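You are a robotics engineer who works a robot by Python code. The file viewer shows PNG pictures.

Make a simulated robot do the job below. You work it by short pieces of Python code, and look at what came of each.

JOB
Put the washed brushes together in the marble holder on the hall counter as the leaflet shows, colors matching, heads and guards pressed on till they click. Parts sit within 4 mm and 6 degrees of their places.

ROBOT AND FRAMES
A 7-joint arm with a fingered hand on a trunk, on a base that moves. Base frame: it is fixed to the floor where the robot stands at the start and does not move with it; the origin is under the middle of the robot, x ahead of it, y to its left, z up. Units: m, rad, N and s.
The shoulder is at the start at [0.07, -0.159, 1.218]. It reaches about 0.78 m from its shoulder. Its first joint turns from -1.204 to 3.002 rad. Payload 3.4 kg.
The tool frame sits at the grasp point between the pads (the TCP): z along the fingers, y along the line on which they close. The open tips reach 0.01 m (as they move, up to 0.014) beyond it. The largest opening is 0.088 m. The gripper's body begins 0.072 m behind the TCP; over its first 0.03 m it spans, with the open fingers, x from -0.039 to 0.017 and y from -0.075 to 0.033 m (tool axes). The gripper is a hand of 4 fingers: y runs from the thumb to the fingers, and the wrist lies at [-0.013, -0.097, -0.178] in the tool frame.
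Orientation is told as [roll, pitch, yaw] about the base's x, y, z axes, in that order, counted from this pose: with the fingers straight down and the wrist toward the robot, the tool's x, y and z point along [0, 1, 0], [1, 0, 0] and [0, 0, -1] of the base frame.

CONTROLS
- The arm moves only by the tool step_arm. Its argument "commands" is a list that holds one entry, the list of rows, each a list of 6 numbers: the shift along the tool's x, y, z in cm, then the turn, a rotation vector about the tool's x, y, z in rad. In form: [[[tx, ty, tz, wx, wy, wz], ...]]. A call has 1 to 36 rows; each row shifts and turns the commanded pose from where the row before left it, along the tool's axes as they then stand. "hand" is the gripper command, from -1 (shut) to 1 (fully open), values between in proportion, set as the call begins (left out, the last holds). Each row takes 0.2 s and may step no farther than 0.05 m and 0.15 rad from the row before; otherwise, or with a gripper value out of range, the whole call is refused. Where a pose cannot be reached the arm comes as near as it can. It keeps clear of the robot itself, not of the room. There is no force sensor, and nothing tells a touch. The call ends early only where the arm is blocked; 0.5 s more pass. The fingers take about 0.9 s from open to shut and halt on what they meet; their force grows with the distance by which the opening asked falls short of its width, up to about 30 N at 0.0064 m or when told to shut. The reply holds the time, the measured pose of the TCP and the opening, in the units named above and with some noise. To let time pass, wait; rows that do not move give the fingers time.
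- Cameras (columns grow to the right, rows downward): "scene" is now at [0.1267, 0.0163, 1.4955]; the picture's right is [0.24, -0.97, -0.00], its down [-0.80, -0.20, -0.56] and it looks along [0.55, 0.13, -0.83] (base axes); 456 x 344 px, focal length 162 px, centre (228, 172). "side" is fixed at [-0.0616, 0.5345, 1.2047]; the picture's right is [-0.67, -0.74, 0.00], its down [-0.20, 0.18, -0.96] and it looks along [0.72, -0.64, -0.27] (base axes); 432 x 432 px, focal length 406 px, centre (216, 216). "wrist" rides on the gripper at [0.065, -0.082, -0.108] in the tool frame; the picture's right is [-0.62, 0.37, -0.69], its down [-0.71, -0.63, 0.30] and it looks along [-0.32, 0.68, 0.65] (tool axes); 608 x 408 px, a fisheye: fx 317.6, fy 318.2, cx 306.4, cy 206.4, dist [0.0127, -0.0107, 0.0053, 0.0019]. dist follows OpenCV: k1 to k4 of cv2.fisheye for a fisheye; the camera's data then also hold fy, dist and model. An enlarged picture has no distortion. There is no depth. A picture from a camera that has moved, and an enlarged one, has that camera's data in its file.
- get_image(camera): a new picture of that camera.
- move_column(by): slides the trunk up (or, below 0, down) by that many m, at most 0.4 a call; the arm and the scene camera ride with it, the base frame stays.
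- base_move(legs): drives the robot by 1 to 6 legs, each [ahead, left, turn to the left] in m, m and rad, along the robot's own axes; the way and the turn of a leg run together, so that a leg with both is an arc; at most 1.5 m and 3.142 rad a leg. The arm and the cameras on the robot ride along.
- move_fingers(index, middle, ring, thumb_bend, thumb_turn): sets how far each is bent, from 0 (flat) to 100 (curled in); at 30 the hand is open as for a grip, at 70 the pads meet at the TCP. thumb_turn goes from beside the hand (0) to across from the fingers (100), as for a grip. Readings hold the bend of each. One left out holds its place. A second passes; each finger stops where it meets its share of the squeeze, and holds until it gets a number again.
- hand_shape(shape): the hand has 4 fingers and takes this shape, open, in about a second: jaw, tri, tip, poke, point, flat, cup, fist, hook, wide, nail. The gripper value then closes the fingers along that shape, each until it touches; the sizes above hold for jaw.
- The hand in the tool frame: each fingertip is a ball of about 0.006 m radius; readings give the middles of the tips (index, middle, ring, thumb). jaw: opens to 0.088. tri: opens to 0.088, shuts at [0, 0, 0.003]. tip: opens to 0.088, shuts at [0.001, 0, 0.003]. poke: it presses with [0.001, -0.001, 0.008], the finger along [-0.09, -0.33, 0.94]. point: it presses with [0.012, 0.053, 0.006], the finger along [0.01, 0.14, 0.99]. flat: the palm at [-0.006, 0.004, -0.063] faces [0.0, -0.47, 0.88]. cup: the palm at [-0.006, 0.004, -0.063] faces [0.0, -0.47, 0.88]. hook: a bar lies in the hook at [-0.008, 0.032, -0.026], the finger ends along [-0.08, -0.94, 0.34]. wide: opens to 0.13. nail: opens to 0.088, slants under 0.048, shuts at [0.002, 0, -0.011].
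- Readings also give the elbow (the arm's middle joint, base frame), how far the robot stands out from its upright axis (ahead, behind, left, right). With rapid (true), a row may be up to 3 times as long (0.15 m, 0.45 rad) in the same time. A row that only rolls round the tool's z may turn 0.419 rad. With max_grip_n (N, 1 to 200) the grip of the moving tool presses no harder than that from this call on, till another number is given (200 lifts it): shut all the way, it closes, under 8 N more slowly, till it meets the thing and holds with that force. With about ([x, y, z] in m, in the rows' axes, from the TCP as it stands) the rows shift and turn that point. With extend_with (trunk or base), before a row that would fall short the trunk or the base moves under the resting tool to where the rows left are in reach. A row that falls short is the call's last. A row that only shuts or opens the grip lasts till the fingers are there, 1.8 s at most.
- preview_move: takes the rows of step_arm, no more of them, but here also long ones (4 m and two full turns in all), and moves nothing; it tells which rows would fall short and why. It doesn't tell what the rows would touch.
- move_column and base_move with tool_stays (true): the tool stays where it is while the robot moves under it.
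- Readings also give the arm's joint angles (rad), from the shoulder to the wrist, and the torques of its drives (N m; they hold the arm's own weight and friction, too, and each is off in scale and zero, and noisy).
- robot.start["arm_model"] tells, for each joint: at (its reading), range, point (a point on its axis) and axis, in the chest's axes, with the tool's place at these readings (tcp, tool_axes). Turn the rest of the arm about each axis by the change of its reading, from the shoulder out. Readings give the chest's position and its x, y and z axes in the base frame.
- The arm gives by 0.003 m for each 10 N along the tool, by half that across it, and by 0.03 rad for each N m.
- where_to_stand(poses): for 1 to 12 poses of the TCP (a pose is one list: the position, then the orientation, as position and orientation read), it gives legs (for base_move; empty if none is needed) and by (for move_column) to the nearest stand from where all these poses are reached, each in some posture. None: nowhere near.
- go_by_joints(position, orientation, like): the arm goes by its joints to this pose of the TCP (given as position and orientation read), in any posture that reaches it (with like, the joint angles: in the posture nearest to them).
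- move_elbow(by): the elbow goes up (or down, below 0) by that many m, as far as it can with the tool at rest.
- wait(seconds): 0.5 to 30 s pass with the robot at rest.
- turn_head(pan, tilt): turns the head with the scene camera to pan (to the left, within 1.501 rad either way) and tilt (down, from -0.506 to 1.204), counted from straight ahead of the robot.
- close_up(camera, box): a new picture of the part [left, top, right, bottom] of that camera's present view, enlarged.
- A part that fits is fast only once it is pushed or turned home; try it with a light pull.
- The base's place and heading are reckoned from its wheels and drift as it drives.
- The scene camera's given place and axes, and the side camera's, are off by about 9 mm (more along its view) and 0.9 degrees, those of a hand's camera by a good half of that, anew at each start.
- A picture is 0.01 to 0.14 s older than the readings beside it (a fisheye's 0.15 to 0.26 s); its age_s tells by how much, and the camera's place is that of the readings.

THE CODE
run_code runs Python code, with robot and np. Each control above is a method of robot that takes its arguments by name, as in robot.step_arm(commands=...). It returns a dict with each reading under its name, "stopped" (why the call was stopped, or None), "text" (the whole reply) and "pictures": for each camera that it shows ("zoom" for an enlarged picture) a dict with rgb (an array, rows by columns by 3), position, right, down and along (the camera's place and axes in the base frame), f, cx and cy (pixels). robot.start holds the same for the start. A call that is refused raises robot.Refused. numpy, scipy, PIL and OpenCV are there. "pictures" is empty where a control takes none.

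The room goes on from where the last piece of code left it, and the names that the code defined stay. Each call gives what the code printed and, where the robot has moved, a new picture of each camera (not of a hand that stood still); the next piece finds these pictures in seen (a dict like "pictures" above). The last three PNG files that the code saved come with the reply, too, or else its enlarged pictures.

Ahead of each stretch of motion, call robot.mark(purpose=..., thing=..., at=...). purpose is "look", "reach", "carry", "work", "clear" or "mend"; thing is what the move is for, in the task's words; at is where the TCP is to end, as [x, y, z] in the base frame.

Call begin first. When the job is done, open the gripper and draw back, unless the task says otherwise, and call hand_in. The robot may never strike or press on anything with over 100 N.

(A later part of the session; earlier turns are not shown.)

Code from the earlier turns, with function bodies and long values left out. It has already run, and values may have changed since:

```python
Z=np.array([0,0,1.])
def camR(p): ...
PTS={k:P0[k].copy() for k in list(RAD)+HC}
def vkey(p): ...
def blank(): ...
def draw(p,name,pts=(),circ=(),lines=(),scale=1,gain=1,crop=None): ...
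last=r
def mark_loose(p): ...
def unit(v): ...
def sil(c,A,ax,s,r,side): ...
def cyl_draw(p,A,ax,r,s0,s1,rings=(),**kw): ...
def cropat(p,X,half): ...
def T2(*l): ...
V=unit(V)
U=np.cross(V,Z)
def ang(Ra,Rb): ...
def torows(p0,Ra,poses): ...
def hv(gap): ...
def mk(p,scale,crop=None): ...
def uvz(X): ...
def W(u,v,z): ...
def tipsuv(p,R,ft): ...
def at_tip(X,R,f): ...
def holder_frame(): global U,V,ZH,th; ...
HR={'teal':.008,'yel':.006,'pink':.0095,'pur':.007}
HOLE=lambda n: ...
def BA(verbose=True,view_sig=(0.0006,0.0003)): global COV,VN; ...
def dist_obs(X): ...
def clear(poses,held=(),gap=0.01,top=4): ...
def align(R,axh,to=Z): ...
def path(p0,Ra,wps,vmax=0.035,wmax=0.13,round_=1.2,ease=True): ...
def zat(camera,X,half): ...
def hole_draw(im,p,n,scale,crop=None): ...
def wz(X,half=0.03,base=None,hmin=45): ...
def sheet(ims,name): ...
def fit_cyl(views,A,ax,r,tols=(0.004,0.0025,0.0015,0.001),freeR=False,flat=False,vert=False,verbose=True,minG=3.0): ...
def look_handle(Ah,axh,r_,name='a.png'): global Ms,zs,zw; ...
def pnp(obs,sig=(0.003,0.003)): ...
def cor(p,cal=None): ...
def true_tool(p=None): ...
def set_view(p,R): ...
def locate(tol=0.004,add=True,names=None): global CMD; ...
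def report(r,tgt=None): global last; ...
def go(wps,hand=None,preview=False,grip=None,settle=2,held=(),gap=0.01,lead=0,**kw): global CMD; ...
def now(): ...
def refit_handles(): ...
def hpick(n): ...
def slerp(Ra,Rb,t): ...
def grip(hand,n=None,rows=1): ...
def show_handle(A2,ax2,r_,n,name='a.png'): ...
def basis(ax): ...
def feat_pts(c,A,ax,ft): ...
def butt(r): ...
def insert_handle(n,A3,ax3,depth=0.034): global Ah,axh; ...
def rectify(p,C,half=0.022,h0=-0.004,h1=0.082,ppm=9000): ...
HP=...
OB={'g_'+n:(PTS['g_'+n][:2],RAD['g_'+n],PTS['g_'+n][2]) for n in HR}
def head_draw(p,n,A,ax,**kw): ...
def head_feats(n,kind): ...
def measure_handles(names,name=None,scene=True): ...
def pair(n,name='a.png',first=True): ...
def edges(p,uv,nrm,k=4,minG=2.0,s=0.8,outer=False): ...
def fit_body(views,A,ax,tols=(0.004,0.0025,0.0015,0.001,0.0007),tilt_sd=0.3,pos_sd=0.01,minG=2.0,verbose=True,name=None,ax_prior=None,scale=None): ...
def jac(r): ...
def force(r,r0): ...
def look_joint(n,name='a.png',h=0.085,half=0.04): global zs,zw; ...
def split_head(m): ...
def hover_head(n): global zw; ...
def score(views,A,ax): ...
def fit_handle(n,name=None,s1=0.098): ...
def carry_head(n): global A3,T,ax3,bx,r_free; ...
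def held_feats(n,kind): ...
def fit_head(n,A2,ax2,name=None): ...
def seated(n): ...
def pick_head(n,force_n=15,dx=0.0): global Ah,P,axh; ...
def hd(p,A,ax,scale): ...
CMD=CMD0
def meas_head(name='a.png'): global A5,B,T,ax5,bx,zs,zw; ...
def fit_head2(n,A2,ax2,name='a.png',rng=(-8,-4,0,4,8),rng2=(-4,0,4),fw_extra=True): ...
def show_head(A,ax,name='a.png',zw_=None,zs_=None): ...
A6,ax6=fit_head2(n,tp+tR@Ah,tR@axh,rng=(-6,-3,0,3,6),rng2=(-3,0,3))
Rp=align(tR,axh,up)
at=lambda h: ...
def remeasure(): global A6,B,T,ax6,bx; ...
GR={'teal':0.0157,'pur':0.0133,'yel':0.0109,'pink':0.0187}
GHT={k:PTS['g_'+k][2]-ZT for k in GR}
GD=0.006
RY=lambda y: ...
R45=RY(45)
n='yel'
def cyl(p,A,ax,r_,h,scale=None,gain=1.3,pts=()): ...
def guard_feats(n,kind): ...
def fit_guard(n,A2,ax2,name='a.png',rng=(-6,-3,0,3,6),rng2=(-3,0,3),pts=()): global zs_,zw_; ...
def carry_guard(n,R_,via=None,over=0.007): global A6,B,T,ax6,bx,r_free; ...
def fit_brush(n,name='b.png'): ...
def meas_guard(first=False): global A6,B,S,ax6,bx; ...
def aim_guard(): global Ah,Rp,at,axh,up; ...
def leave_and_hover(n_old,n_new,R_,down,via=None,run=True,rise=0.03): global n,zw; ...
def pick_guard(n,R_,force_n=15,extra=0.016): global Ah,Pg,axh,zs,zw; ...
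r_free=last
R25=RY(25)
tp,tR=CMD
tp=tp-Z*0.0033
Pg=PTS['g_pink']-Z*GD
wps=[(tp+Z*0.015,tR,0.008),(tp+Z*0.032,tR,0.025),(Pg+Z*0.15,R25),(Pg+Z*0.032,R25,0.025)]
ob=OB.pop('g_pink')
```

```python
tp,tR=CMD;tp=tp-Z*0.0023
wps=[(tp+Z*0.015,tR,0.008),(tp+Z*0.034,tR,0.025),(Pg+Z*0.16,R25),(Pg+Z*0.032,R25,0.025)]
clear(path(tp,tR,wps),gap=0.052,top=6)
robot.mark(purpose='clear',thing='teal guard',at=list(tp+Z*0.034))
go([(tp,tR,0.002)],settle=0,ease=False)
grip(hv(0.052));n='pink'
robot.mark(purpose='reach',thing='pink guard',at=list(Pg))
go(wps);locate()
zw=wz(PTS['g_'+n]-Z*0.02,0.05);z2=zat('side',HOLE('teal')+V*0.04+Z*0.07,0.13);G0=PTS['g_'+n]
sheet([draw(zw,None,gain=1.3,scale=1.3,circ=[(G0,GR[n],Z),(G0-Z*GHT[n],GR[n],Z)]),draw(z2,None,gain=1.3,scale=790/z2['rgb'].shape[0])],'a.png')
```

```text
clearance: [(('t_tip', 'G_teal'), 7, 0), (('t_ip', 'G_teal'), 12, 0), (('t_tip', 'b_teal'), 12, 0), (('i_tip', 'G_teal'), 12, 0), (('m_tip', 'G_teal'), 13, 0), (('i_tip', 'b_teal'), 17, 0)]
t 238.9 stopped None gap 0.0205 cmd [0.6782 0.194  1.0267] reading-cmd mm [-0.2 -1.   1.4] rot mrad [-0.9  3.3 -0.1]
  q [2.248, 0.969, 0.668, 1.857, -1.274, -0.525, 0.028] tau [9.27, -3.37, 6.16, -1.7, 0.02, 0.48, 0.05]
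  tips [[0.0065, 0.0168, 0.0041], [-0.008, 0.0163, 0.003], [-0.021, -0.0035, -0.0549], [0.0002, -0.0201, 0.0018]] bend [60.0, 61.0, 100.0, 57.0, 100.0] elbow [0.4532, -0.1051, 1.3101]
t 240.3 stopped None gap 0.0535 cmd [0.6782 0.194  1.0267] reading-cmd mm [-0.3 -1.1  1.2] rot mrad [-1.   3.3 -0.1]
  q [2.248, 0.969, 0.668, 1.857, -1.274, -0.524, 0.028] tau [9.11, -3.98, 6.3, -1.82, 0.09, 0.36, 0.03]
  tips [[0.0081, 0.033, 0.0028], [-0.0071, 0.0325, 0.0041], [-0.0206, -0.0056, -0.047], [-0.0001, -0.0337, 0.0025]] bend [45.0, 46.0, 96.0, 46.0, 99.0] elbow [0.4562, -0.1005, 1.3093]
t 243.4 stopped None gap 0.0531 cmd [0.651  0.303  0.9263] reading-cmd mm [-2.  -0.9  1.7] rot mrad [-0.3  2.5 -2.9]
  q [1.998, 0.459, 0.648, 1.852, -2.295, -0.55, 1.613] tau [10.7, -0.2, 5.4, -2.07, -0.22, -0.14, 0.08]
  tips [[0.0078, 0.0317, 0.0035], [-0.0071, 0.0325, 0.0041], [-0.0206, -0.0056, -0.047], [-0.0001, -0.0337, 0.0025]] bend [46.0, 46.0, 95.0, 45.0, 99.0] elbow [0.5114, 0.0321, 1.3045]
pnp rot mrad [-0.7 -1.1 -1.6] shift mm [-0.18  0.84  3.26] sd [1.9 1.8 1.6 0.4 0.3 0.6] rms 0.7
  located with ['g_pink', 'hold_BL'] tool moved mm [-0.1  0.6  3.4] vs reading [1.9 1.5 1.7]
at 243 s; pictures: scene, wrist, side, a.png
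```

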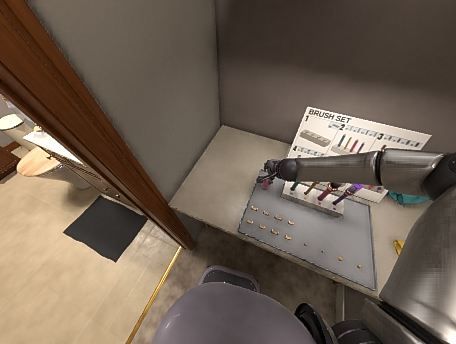

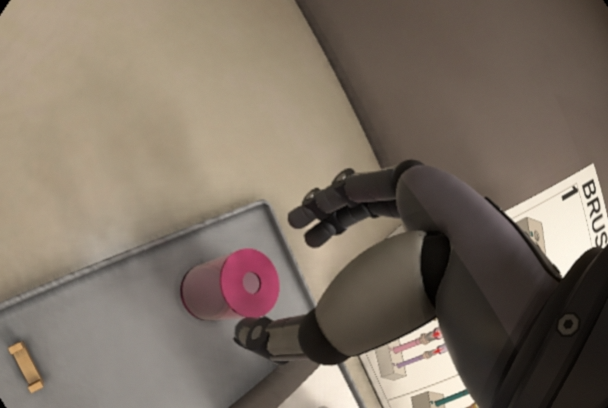

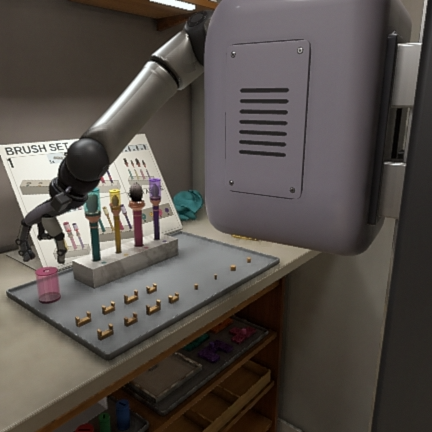

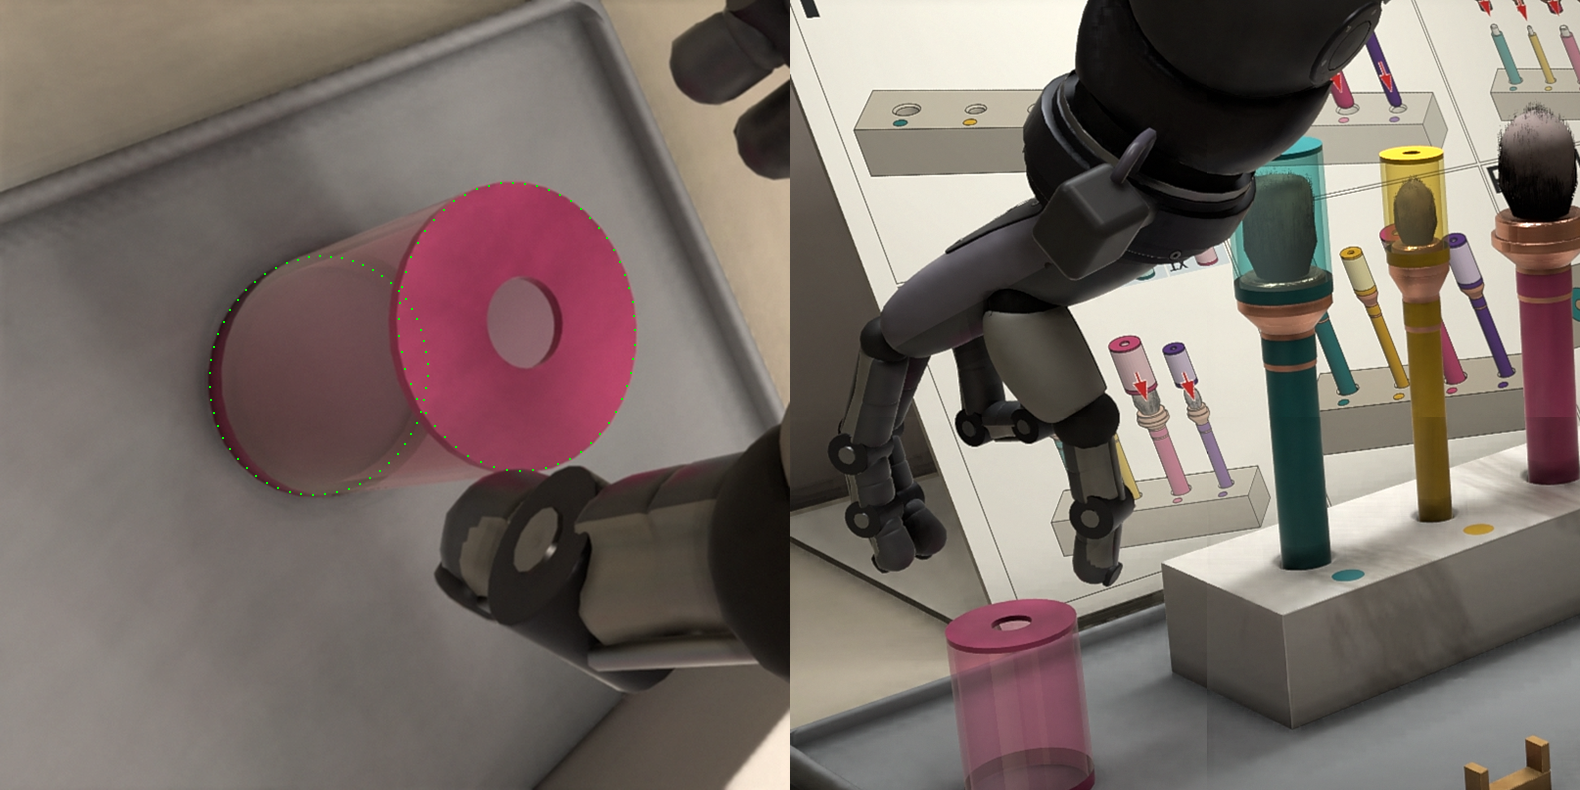

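```python
pick_guard(n,R25)
via=[(HOLE('teal')-U*0.075+V*0.03+Z*0.205,RY(35))]
wps=carry_guard(n,R45,via=via,over=0.010);go(wps,preview=True,gap=0.03)
```

```text
t 245.7 stopped None gap 0.0547 cmd [0.6515 0.3033 0.8943] reading-cmd mm [ 0.7 -0.5 -3.6] rot mrad [ 0.1  2.6 -0.7]
  q [1.871, 0.459, 0.674, 1.791, -2.417, -0.562, 1.669] tau [10.85, -0.88, 5.3, -1.76, -0.22, -0.02, 0.06]
  tips [[0.0078, 0.0332, 0.0029], [-0.007, 0.0331, 0.0041], [-0.0206, -0.0056, -0.047], [-0.0001, -0.0337, 0.0026]] bend [45.0, 45.0, 95.0, 45.0, 99.0] elbow [0.5215, 0.037, 1.2712]
t 247.4 stopped None gap 0.0292 cmd [0.6515 0.3033 0.8943] reading-cmd mm [ 0.7 -0.5 -3.8] rot mrad [-0.   2.5 -0.7]
  q [1.871, 0.459, 0.674, 1.789, -2.417, -0.562, 1.669] tau [11.12, -0.48, 5.21, -1.5, -0.17, -0.09, 0.03]
  tips [[0.0086, 0.0184, 0.0029], [-0.008, 0.0192, 0.0046], [-0.0215, -0.0059, -0.0501], [0.0005, -0.0238, 0.0019]] bend [59.0, 58.0, 98.0, 55.0, 100.0] elbow [0.5215, 0.037, 1.2712]
pnp rot mrad [ 0.8  1.7 -0. ] shift mm [-1.61  0.75 -2.63] sd [1.9 1.9 1.9 0.9 0.6 0.8] rms 0.27
  located with ['hold_BL'] tool moved mm [-1.8  0.8 -2.8] vs reading [-2.5  1.3  1. ]
in hand [-0.0018  0.0005  0.0476]
clearance: [(('held0', 'b_pink'), 3, 16), (('held1', 'b_pink'), 16, 16), (('held0', 'G_pur'), 28, 16), (('held0', 'tray'), 30, 0), (('held0', 'G_yel'), 34, 16), (('held1', 'G_pur'), 36, 16)]
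clearance: [(('flange', 'G_teal'), 41, 0), (('m_tip', 'tray'), 43, 0), (('i_tip', 'tray'), 43, 0), (('t_tip', 'tray'), 43, 0)]
21 every row is in reach
at 247 s; pictures: scene, wrist, side, a.png
```

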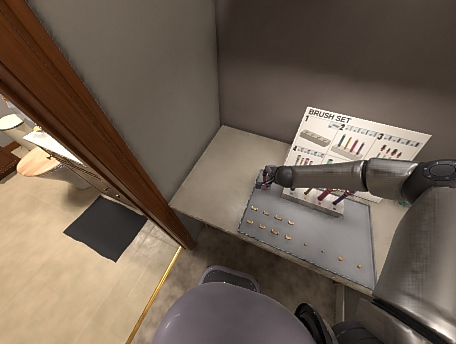

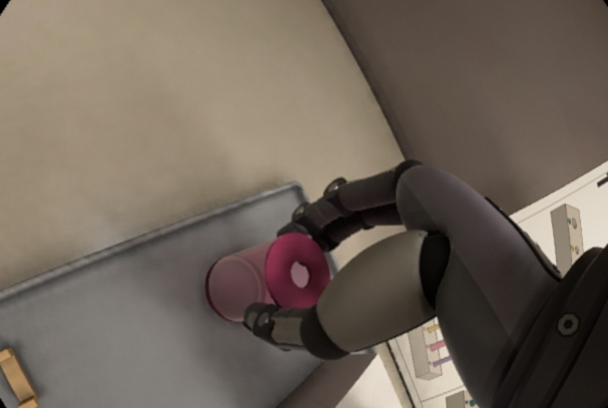

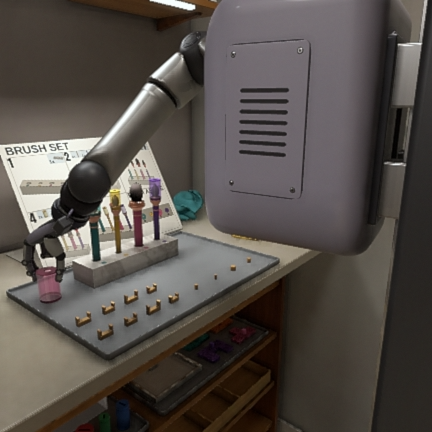

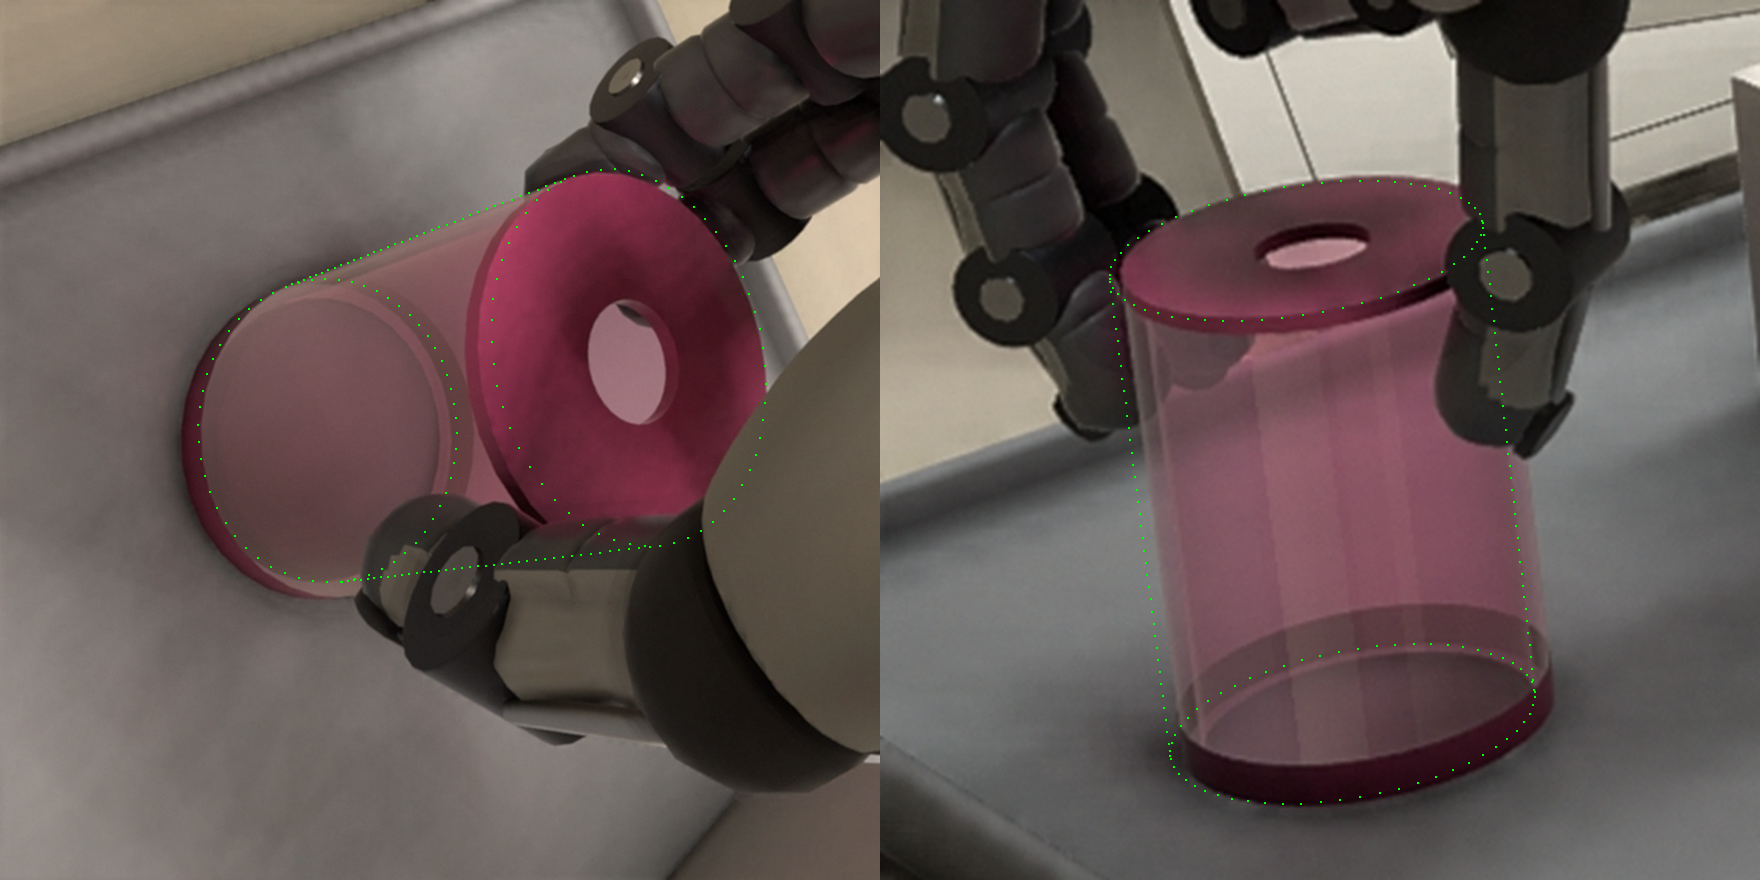

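```python
Ah=np.array([-0.0005,-0.001,0.048])
wps=carry_guard(n,R45,via=via,over=0.010)
robot.mark(purpose='carry',thing='pink guard',at=list(HOLE(n)+Z*(0.095+GHT[n]-GD)))
go(wps);r_free=last
meas_guard(True)
```

```text
clearance: [(('held0', 'b_pink'), 3, 16), (('held1', 'b_pink'), 16, 16), (('held0', 'G_pur'), 28, 16), (('held0', 'tray'), 30, 0), (('held0', 'G_yel'), 34, 16), (('held1', 'G_pur'), 36, 16)]
t 251.8 stopped None gap 0.0275 cmd [0.6918 0.0844 1.0834] reading-cmd mm [ 1.9 -0.3  0.6] rot mrad [ 0.   5.5 -3.4]
  q [2.527, 1.229, 0.567, 1.765, -1.093, -0.834, -0.361] tau [7.78, -6.65, 6.65, -1.34, 0.13, 0.23, 0.05]
  tips [[0.0071, 0.0177, 0.0031], [-0.008, 0.0192, 0.0046], [-0.0206, -0.0033, -0.0557], [0.0005, -0.0238, 0.0019]] bend [59.0, 58.0, 100.0, 55.0, 100.0] elbow [0.3992, -0.1589, 1.2929]
pnp rot mrad [ 0.6 -0.4 -3.3] shift mm [ 0.71 -0.96  0.18] sd [1.5 1.8 0.6 0.6 0.5 0.3] rms 0.27
  located with ['dot_teal', 'dot_yel', 'dot_pink', 'dot_pur', 'hold_FL'] tool moved mm [ 0.8 -1.2  0.2] vs reading [-1.1 -0.9 -0.4]
body [0.69   0.0837 0.8528] [ 0.0172 -0.0065  0.9998] sd [0.24 0.12 0.09 2.78 1.79] res mm [('sid', 'sil', 32, 0.13), ('sid', 'sil', 10, 0.03), ('sid', 'ring', 8, 0.04), ('wri', 'sil', 32, 0.13), ('wri', 'ring', 3, 0.3)]
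[(45.0, [1.8, -0.2]), (43.7, [1.1, 0.0]), (42.3, [-0.1, 0.4]), (38.5, [0.4, 2.4]), (38.3, [6.6, -3.1]), (38.1, [6.8, -3.1]), (35.5, [4.0, -1.7]), (35.2, [4.7, -2.1])]
body [0.6914 0.0813 1.0373] [ 0.0289 -0.0034  0.9996] sd [0.06 0.05 0.05 1.48 1.55] res mm [('sid', 'sil', 8, 0.24), ('sid', 'ring', 12, 0.33), ('sid', 'ring', 10, 0.08), ('sid', 'ring', 8, 0.32), ('sid', 'sil', 10, 0.21), ('wri', 'ring', 14, 0.09), ('wri', 'ring', 14, 0.14), ('wri', 'sil', 3, 0.11)]
ledge - hole [ 0.7 -0.4 95.9] brush tilt [ 1.  -0.4]
pred foot - ledge [ 0.1 -0.8 54.3] [-0. -0.] fit [-0.8 -1.6 56. ] [ 1.7 -0.2]
at 252 s; pictures: scene, wrist, side, b.png, a.png
```

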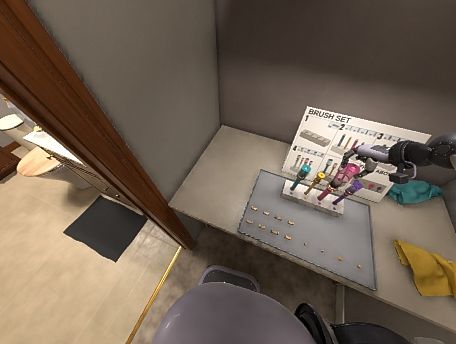

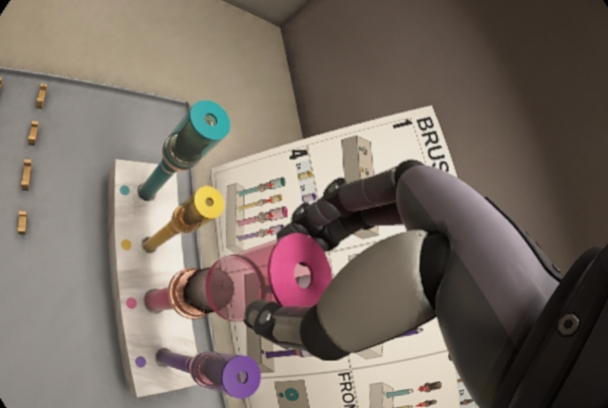

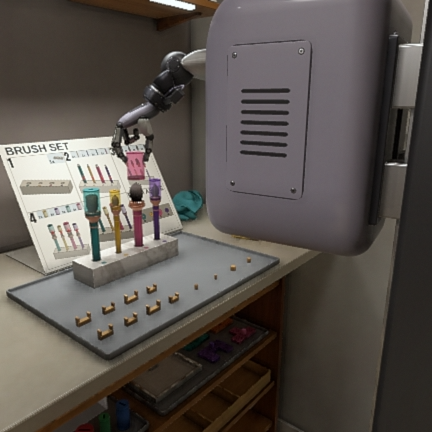

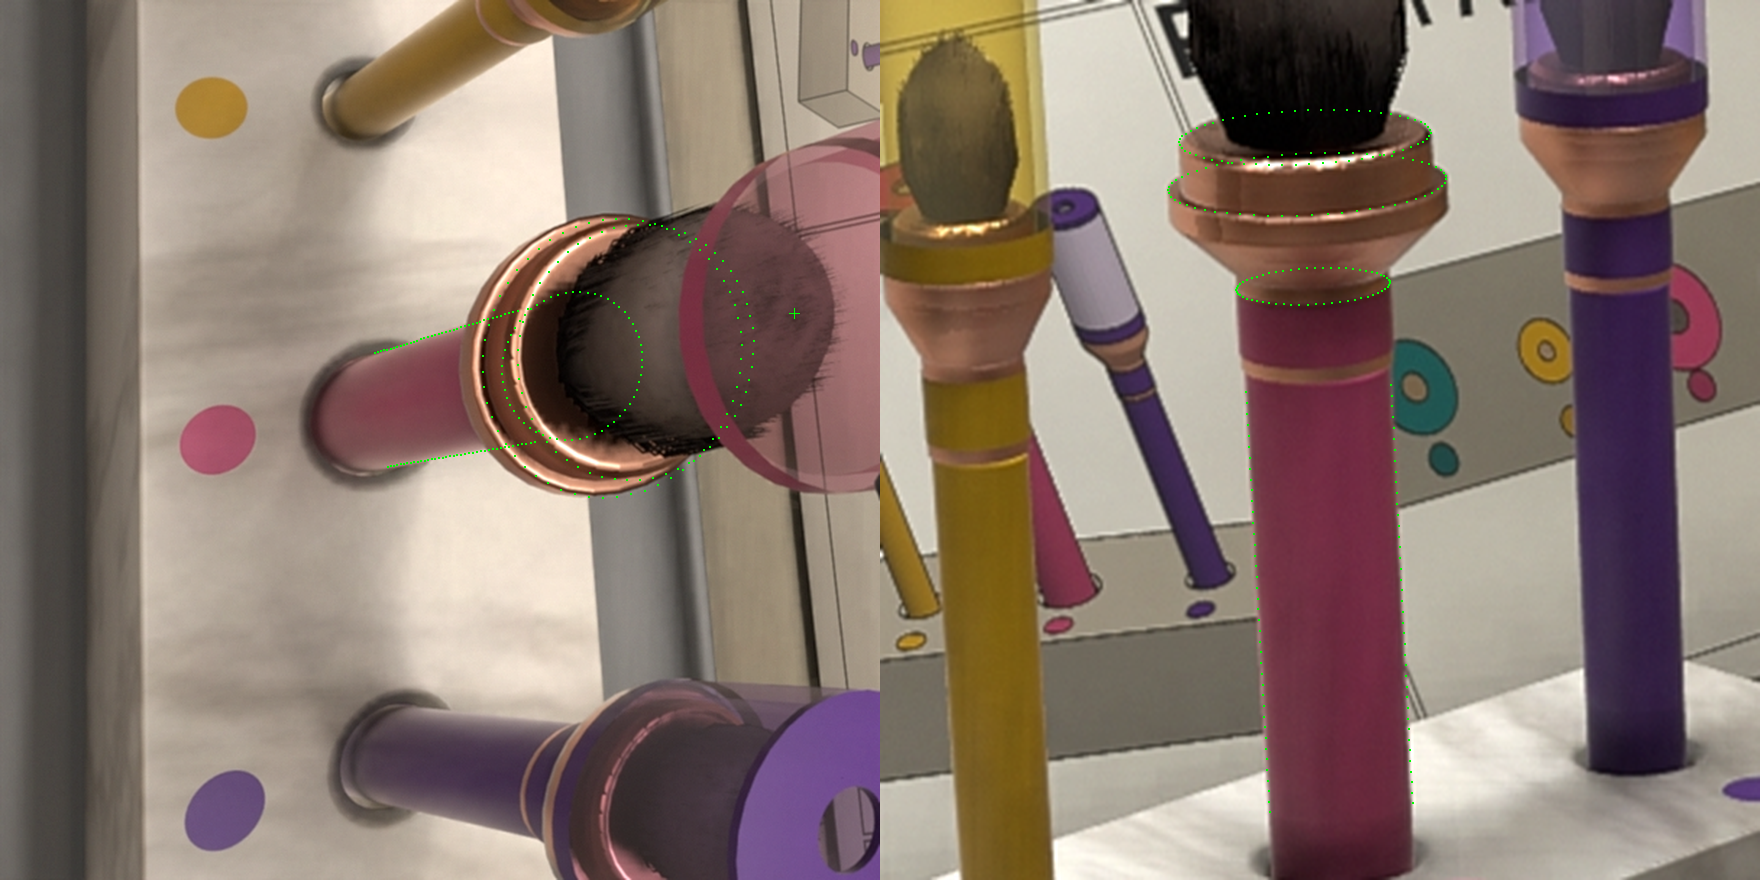

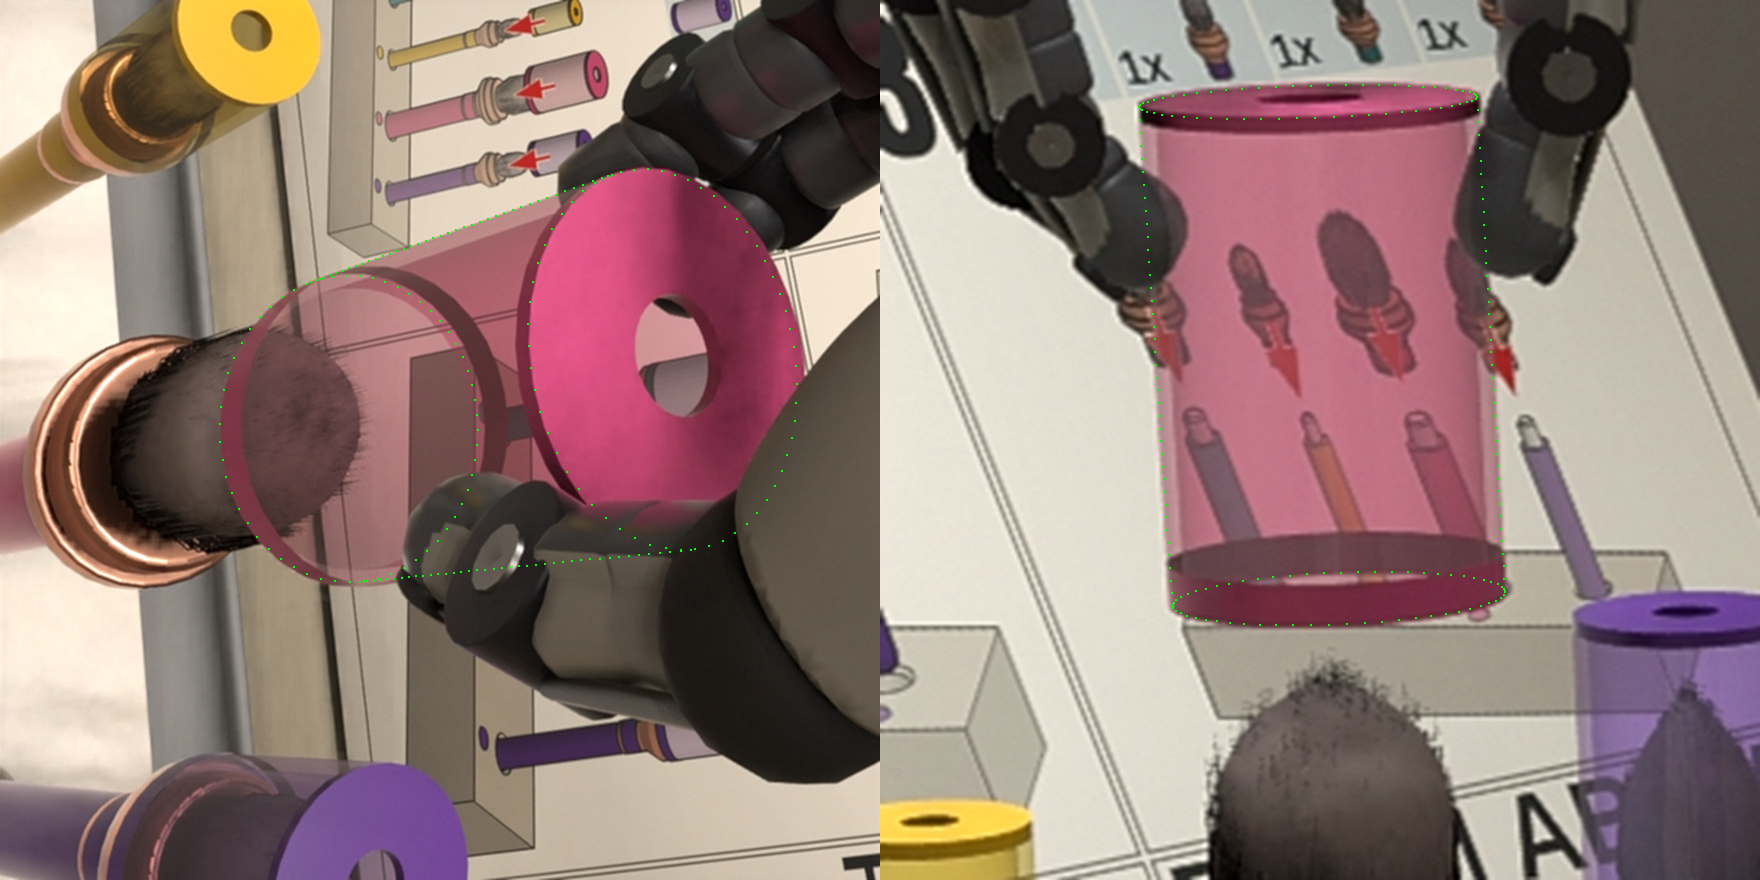

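```python
def fit_brush(n,name='b.png'):
    r_=HR[n];H=HOLE(n);rb,rr,rs,rbr,ht=HP[n];z1=zat('side',H+Z*0.06,0.06);z2=wz(H+Z*0.06,0.055)
    s0=0.1035;prof=[(s0+0.0218,rr-0.0002),(s0+0.0245,rr-0.0001)]
    fs=[('sil',np.linspace(0.05,0.1,16),r_),('sil',s0+np.linspace(0.003,0.009,5),rb),('ring',s0+0.0108,rb,0,60,8)]
    fw=[('sil',np.linspace(0.045,0.078,14),r_),('cap',prof,-1,20,70),('cap',prof,1,20,70)]
    B,bx=fit_body([(z1,fs),(z2,fw)],H-Z*0.033,Z,tols=(0.0012,0.0008,0.0005),tilt_sd=0.05,pos_sd=0.0007)
    F=B+bx*s0
    sheet([draw(p,None,gain=1.3,scale=880/p['rgb'].shape[0],circ=[(F+bx*0.0108,rb,bx),(F+bx*0.025,rr,bx),(F+bx*0.0315,rs,bx)],lines=[tuple(sil(cor(p),B,bx,np.array([0.04,0.1]),r_,sd)[0]) for sd in (1,-1)],pts=[F+bx*ht]) for p in (z2,z1)],name)
    return B,bx
B,bx=fit_brush(n);S=B+bx*0.1285;print(np.round((S-HOLE(n))*1e3,1),np.degrees(bx[:2]))
assert np.linalg.norm((S-HOLE(n))[:2])<0.002
aim_guard()
clear([(at(h),Rp) for h in (0.02,0,-0.003)],gap=0.05,top=10)
robot.mark(purpose='work',thing='pink guard',at=list(at(-0.004)))
go([(at(0.047),Rp,0.005),(at(0.014),Rp,0.007),(at(0.0088),Rp,0.003)],round_=0.4,wmax=0.04)
force(last,r_free);meas_guard()
```

```text
body [0.6904 0.0833 0.853 ] [0.0113 0.     0.9999] sd [0.16 0.08 0.08 1.5  0.97] res mm [('sid', 'sil', 32, 0.14), ('sid', 'sil', 10, 0.06), ('sid', 'ring', 8, 0.04), ('wri', 'sil', 26, 0.06), ('wri', 'cap', 14, 0.09), ('wri', 'cap', 6, 0.07)]
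[ 0.3  0.  96.1] [6.46735404e-01 5.60705674e-04]
clearance: [(('t_tip', 'b_pink'), 8, 1), (('m_tip', 'b_pink'), 13, 2), (('t_ip', 'b_pink'), 14, 2), (('i_tip', 'b_pink'), 14, 2), (('i_tip', 'G_yel'), 16, 2), (('i_dip', 'G_yel'), 17, 2), (('m_dip', 'b_pink'), 20, 2), (('i_dip', 'b_pink'), 20, 2), (('t_tip', 'G_pur'), 22, 1), (('i_tip', 'b_yel'), 22, 2)]
t 254.3 stopped None gap 0.0270 cmd [0.692  0.0853 1.0366] reading-cmd mm [0.7 0.2 0.2] rot mrad [-3.3  6.5  0.8]
  q [2.45, 1.232, 0.513, 1.805, -1.155, -0.686, -0.358] tau [7.56, -7.02, 6.75, -1.24, 0.16, 0.32, 0.06]
  tips [[0.0071, 0.0177, 0.0031], [-0.008, 0.0192, 0.0046], [-0.0206, -0.0033, -0.0557], [-0.001, -0.0242, 0.0028]] bend [60.0, 58.0, 100.0, 55.0, 100.0] elbow [0.4067, -0.1583, 1.2821]
  force on hand (N) [-0.4 -0.7  0.4]
pnp rot mrad [-1.1 -0.8  0.6] shift mm [-0.33 -0.29 -0.55] sd [1.4 1.8 0.6 0.5 0.4 0.2] rms 0.95
  located with ['dot_teal', 'dot_yel', 'dot_pink', 'dot_pur', 'hold_FL', 'hold_BR'] tool moved mm [-0.3 -0.3 -0.5] vs reading [-1.  -0.5 -0.7]
body [0.6904 0.0833 0.8529] [ 0.0125 -0.0011  0.9999] sd [0.16 0.08 0.08 1.6  0.93] res mm [('sid', 'sil', 32, 0.13), ('sid', 'sil', 10, 0.06), ('sid', 'ring', 8, 0.05), ('wri', 'sil', 27, 0.08), ('wri', 'cap', 14, 0.12), ('wri', 'cap', 5, 0.09)]
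[(40.9, [-0.2, -0.7]), (40.9, [-0.2, -0.8]), (40.9, [-0.2, -0.8]), (37.8, [-1.0, -0.4]), (35.8, [0.3, -1.4]), (35.4, [0.6, -0.0]), (35.1, [0.8, -1.7]), (34.1, [0.3, 0.3])]
body [0.6924 0.0832 0.9903] [-0.0041 -0.0147  0.9999] sd [0.08 0.06 0.05 1.62 1.56] res mm [('sid', 'sil', 8, 0.26), ('sid', 'ring', 8, 0.39), ('sid', 'ring', 10, 0.17), ('sid', 'ring', 8, 0.15), ('sid', 'sil', 10, 0.3), ('wri', 'ring', 9, 0.22), ('wri', 'ring', 15, 0.1), ('wri', 'sil', 3, 0.05)]
ledge - hole [ 0.4 -0.1 96. ] brush tilt [ 0.7 -0.1]
pred foot - ledge [-0.3 -0.3  8.4] [0.3 0.1] fit [ 0.4 -0.   8.9] [-0.2 -0.8]
at 254 s; pictures: scene, wrist, side, b.png, a.png
```

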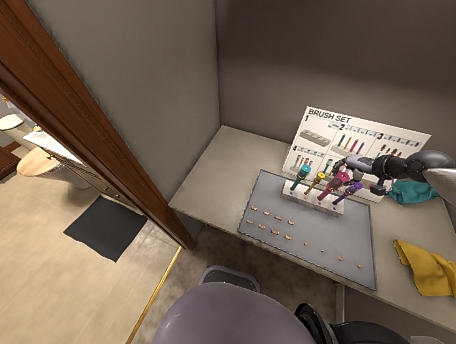

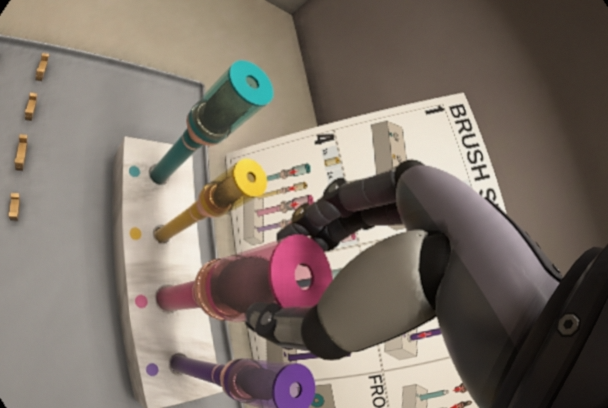

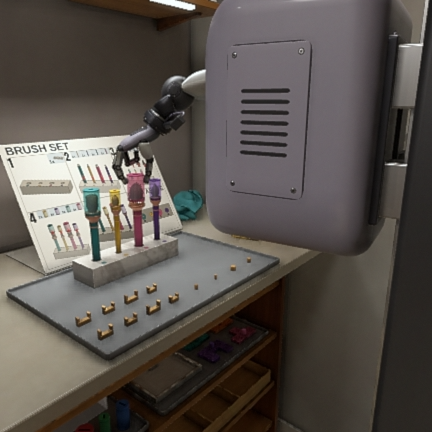

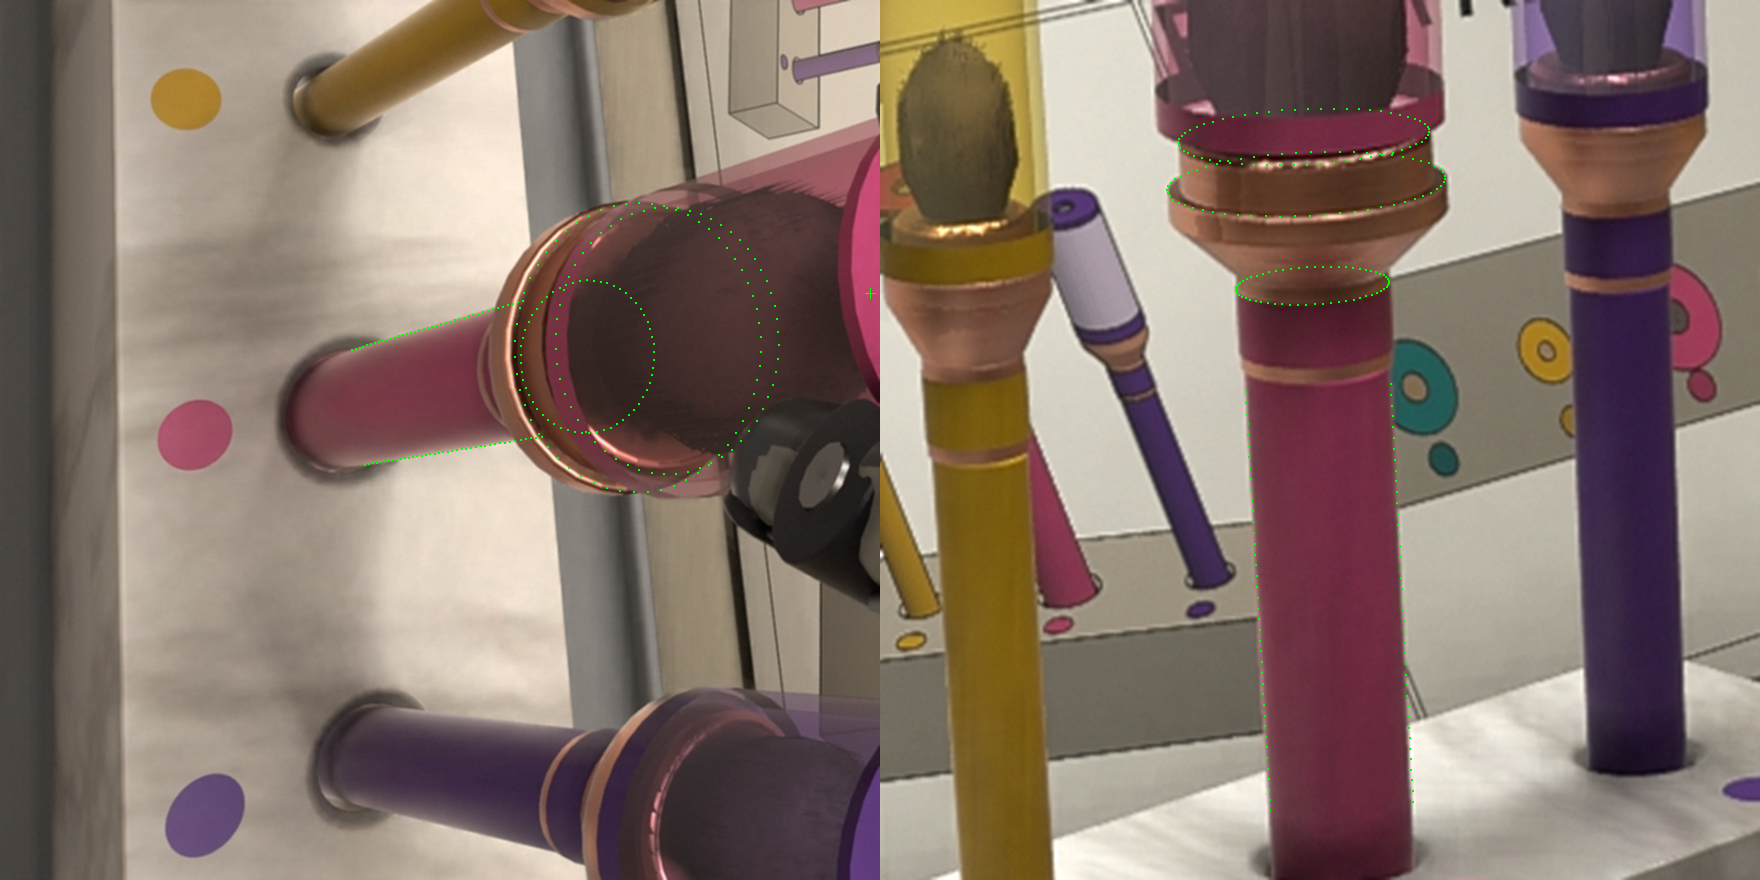

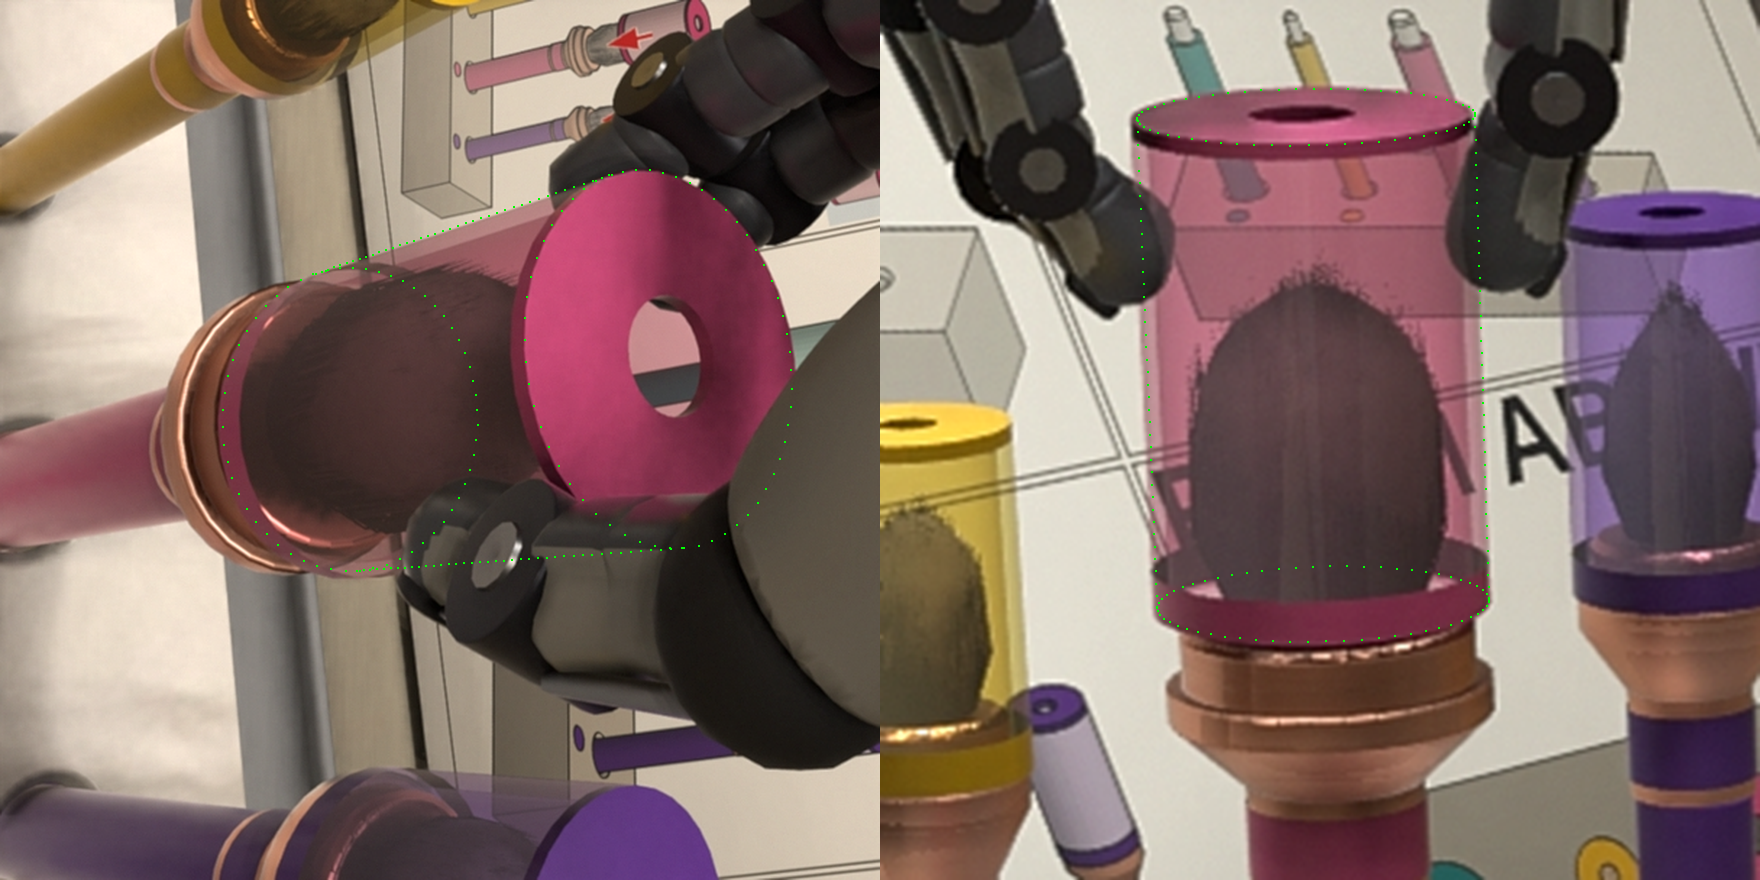

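```python
tp,tR=CMD;Rp=tR;sh=np.array([-0.0007,-0.0002,0]);h0=(A6-S)[2]
at=lambda h,p=tp+sh-Z*h0:p+Z*h
go([(at(0.0077),Rp,0.0015),(at(-0.0058),Rp,0.002)],round_=0.3,ease=False)
force(last,r_free);look_joint(n,h=0.118,half=0.048)
```

```text
t 256.7 stopped None gap 0.0273 cmd [0.691  0.0848 1.0214] reading-cmd mm [1.  0.3 5.8] rot mrad [ 1.2  0.9 -2.1]
  q [2.428, 1.23, 0.504, 1.803, -1.157, -0.653, -0.37] tau [4.26, -5.38, 3.11, -0.64, -0.16, -0.49, 0.02]
  tips [[0.0071, 0.0177, 0.0031], [-0.008, 0.0192, 0.0046], [-0.0206, -0.0033, -0.0557], [-0.0002, -0.0237, 0.002]] bend [60.0, 58.0, 100.0, 55.0, 100.0] elbow [0.4049, -0.1582, 1.2824]
  force on hand (N) [-0.3 -0.3  9. ]
at 257 s; pictures: scene, wrist, side, a.png
```

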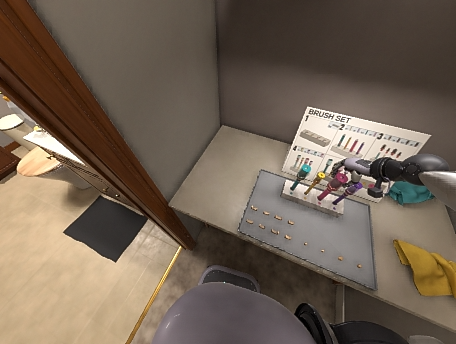

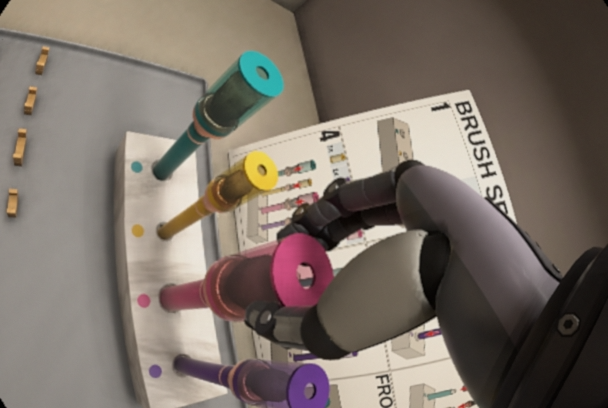

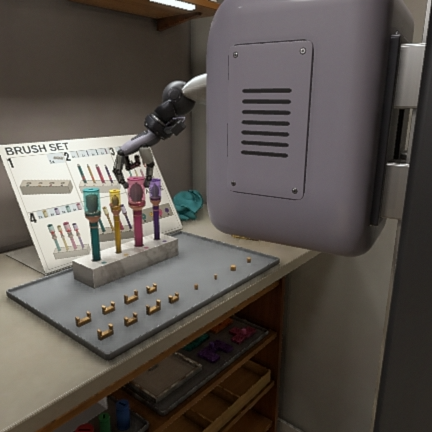

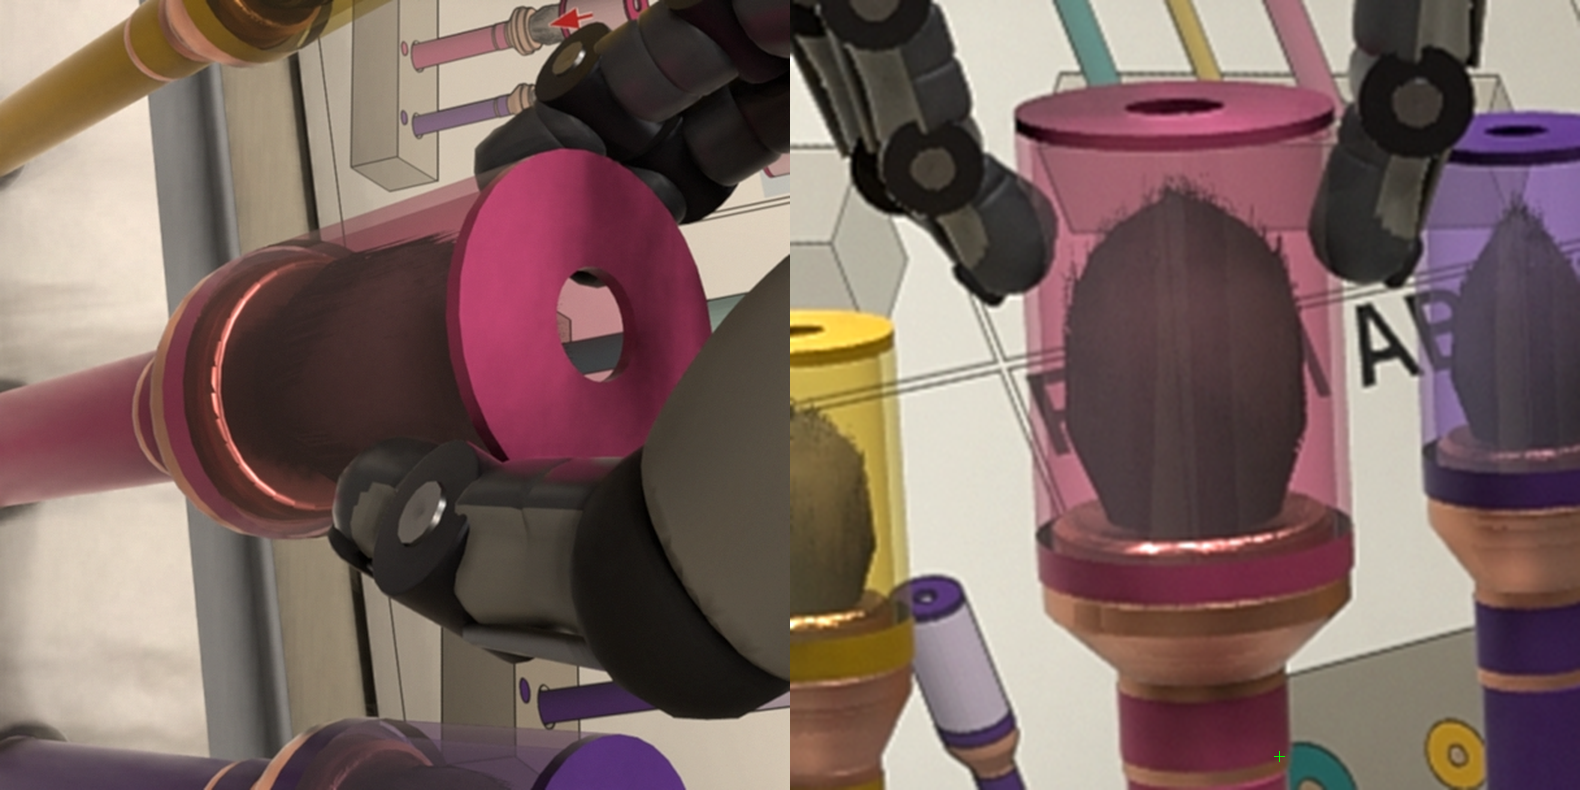

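```python
go([(at(0.004),Rp,0.004)])
force(last,r_free);look_joint(n,h=0.118,half=0.048)
```

```text
t 258.3 stopped None gap 0.0273 cmd [0.691  0.0848 1.0312] reading-cmd mm [ 2.  -1.7  0.9] rot mrad [-2.9  6.3  1.5]
  q [2.417, 1.246, 0.541, 1.803, -1.175, -0.686, -0.358] tau [7.2, -6.1, 7.18, -1.38, 0.11, 0.29, 0.09]
  tips [[0.0071, 0.0177, 0.0031], [-0.008, 0.0192, 0.0046], [-0.0206, -0.0033, -0.0557], [-0.0002, -0.0237, 0.002]] bend [59.0, 58.0, 100.0, 55.0, 100.0] elbow [0.4055, -0.1608, 1.2792]
  force on hand (N) [-0.2 -0.2 -0.1]
at 258 s; pictures: scene, wrist, side, a.png
```

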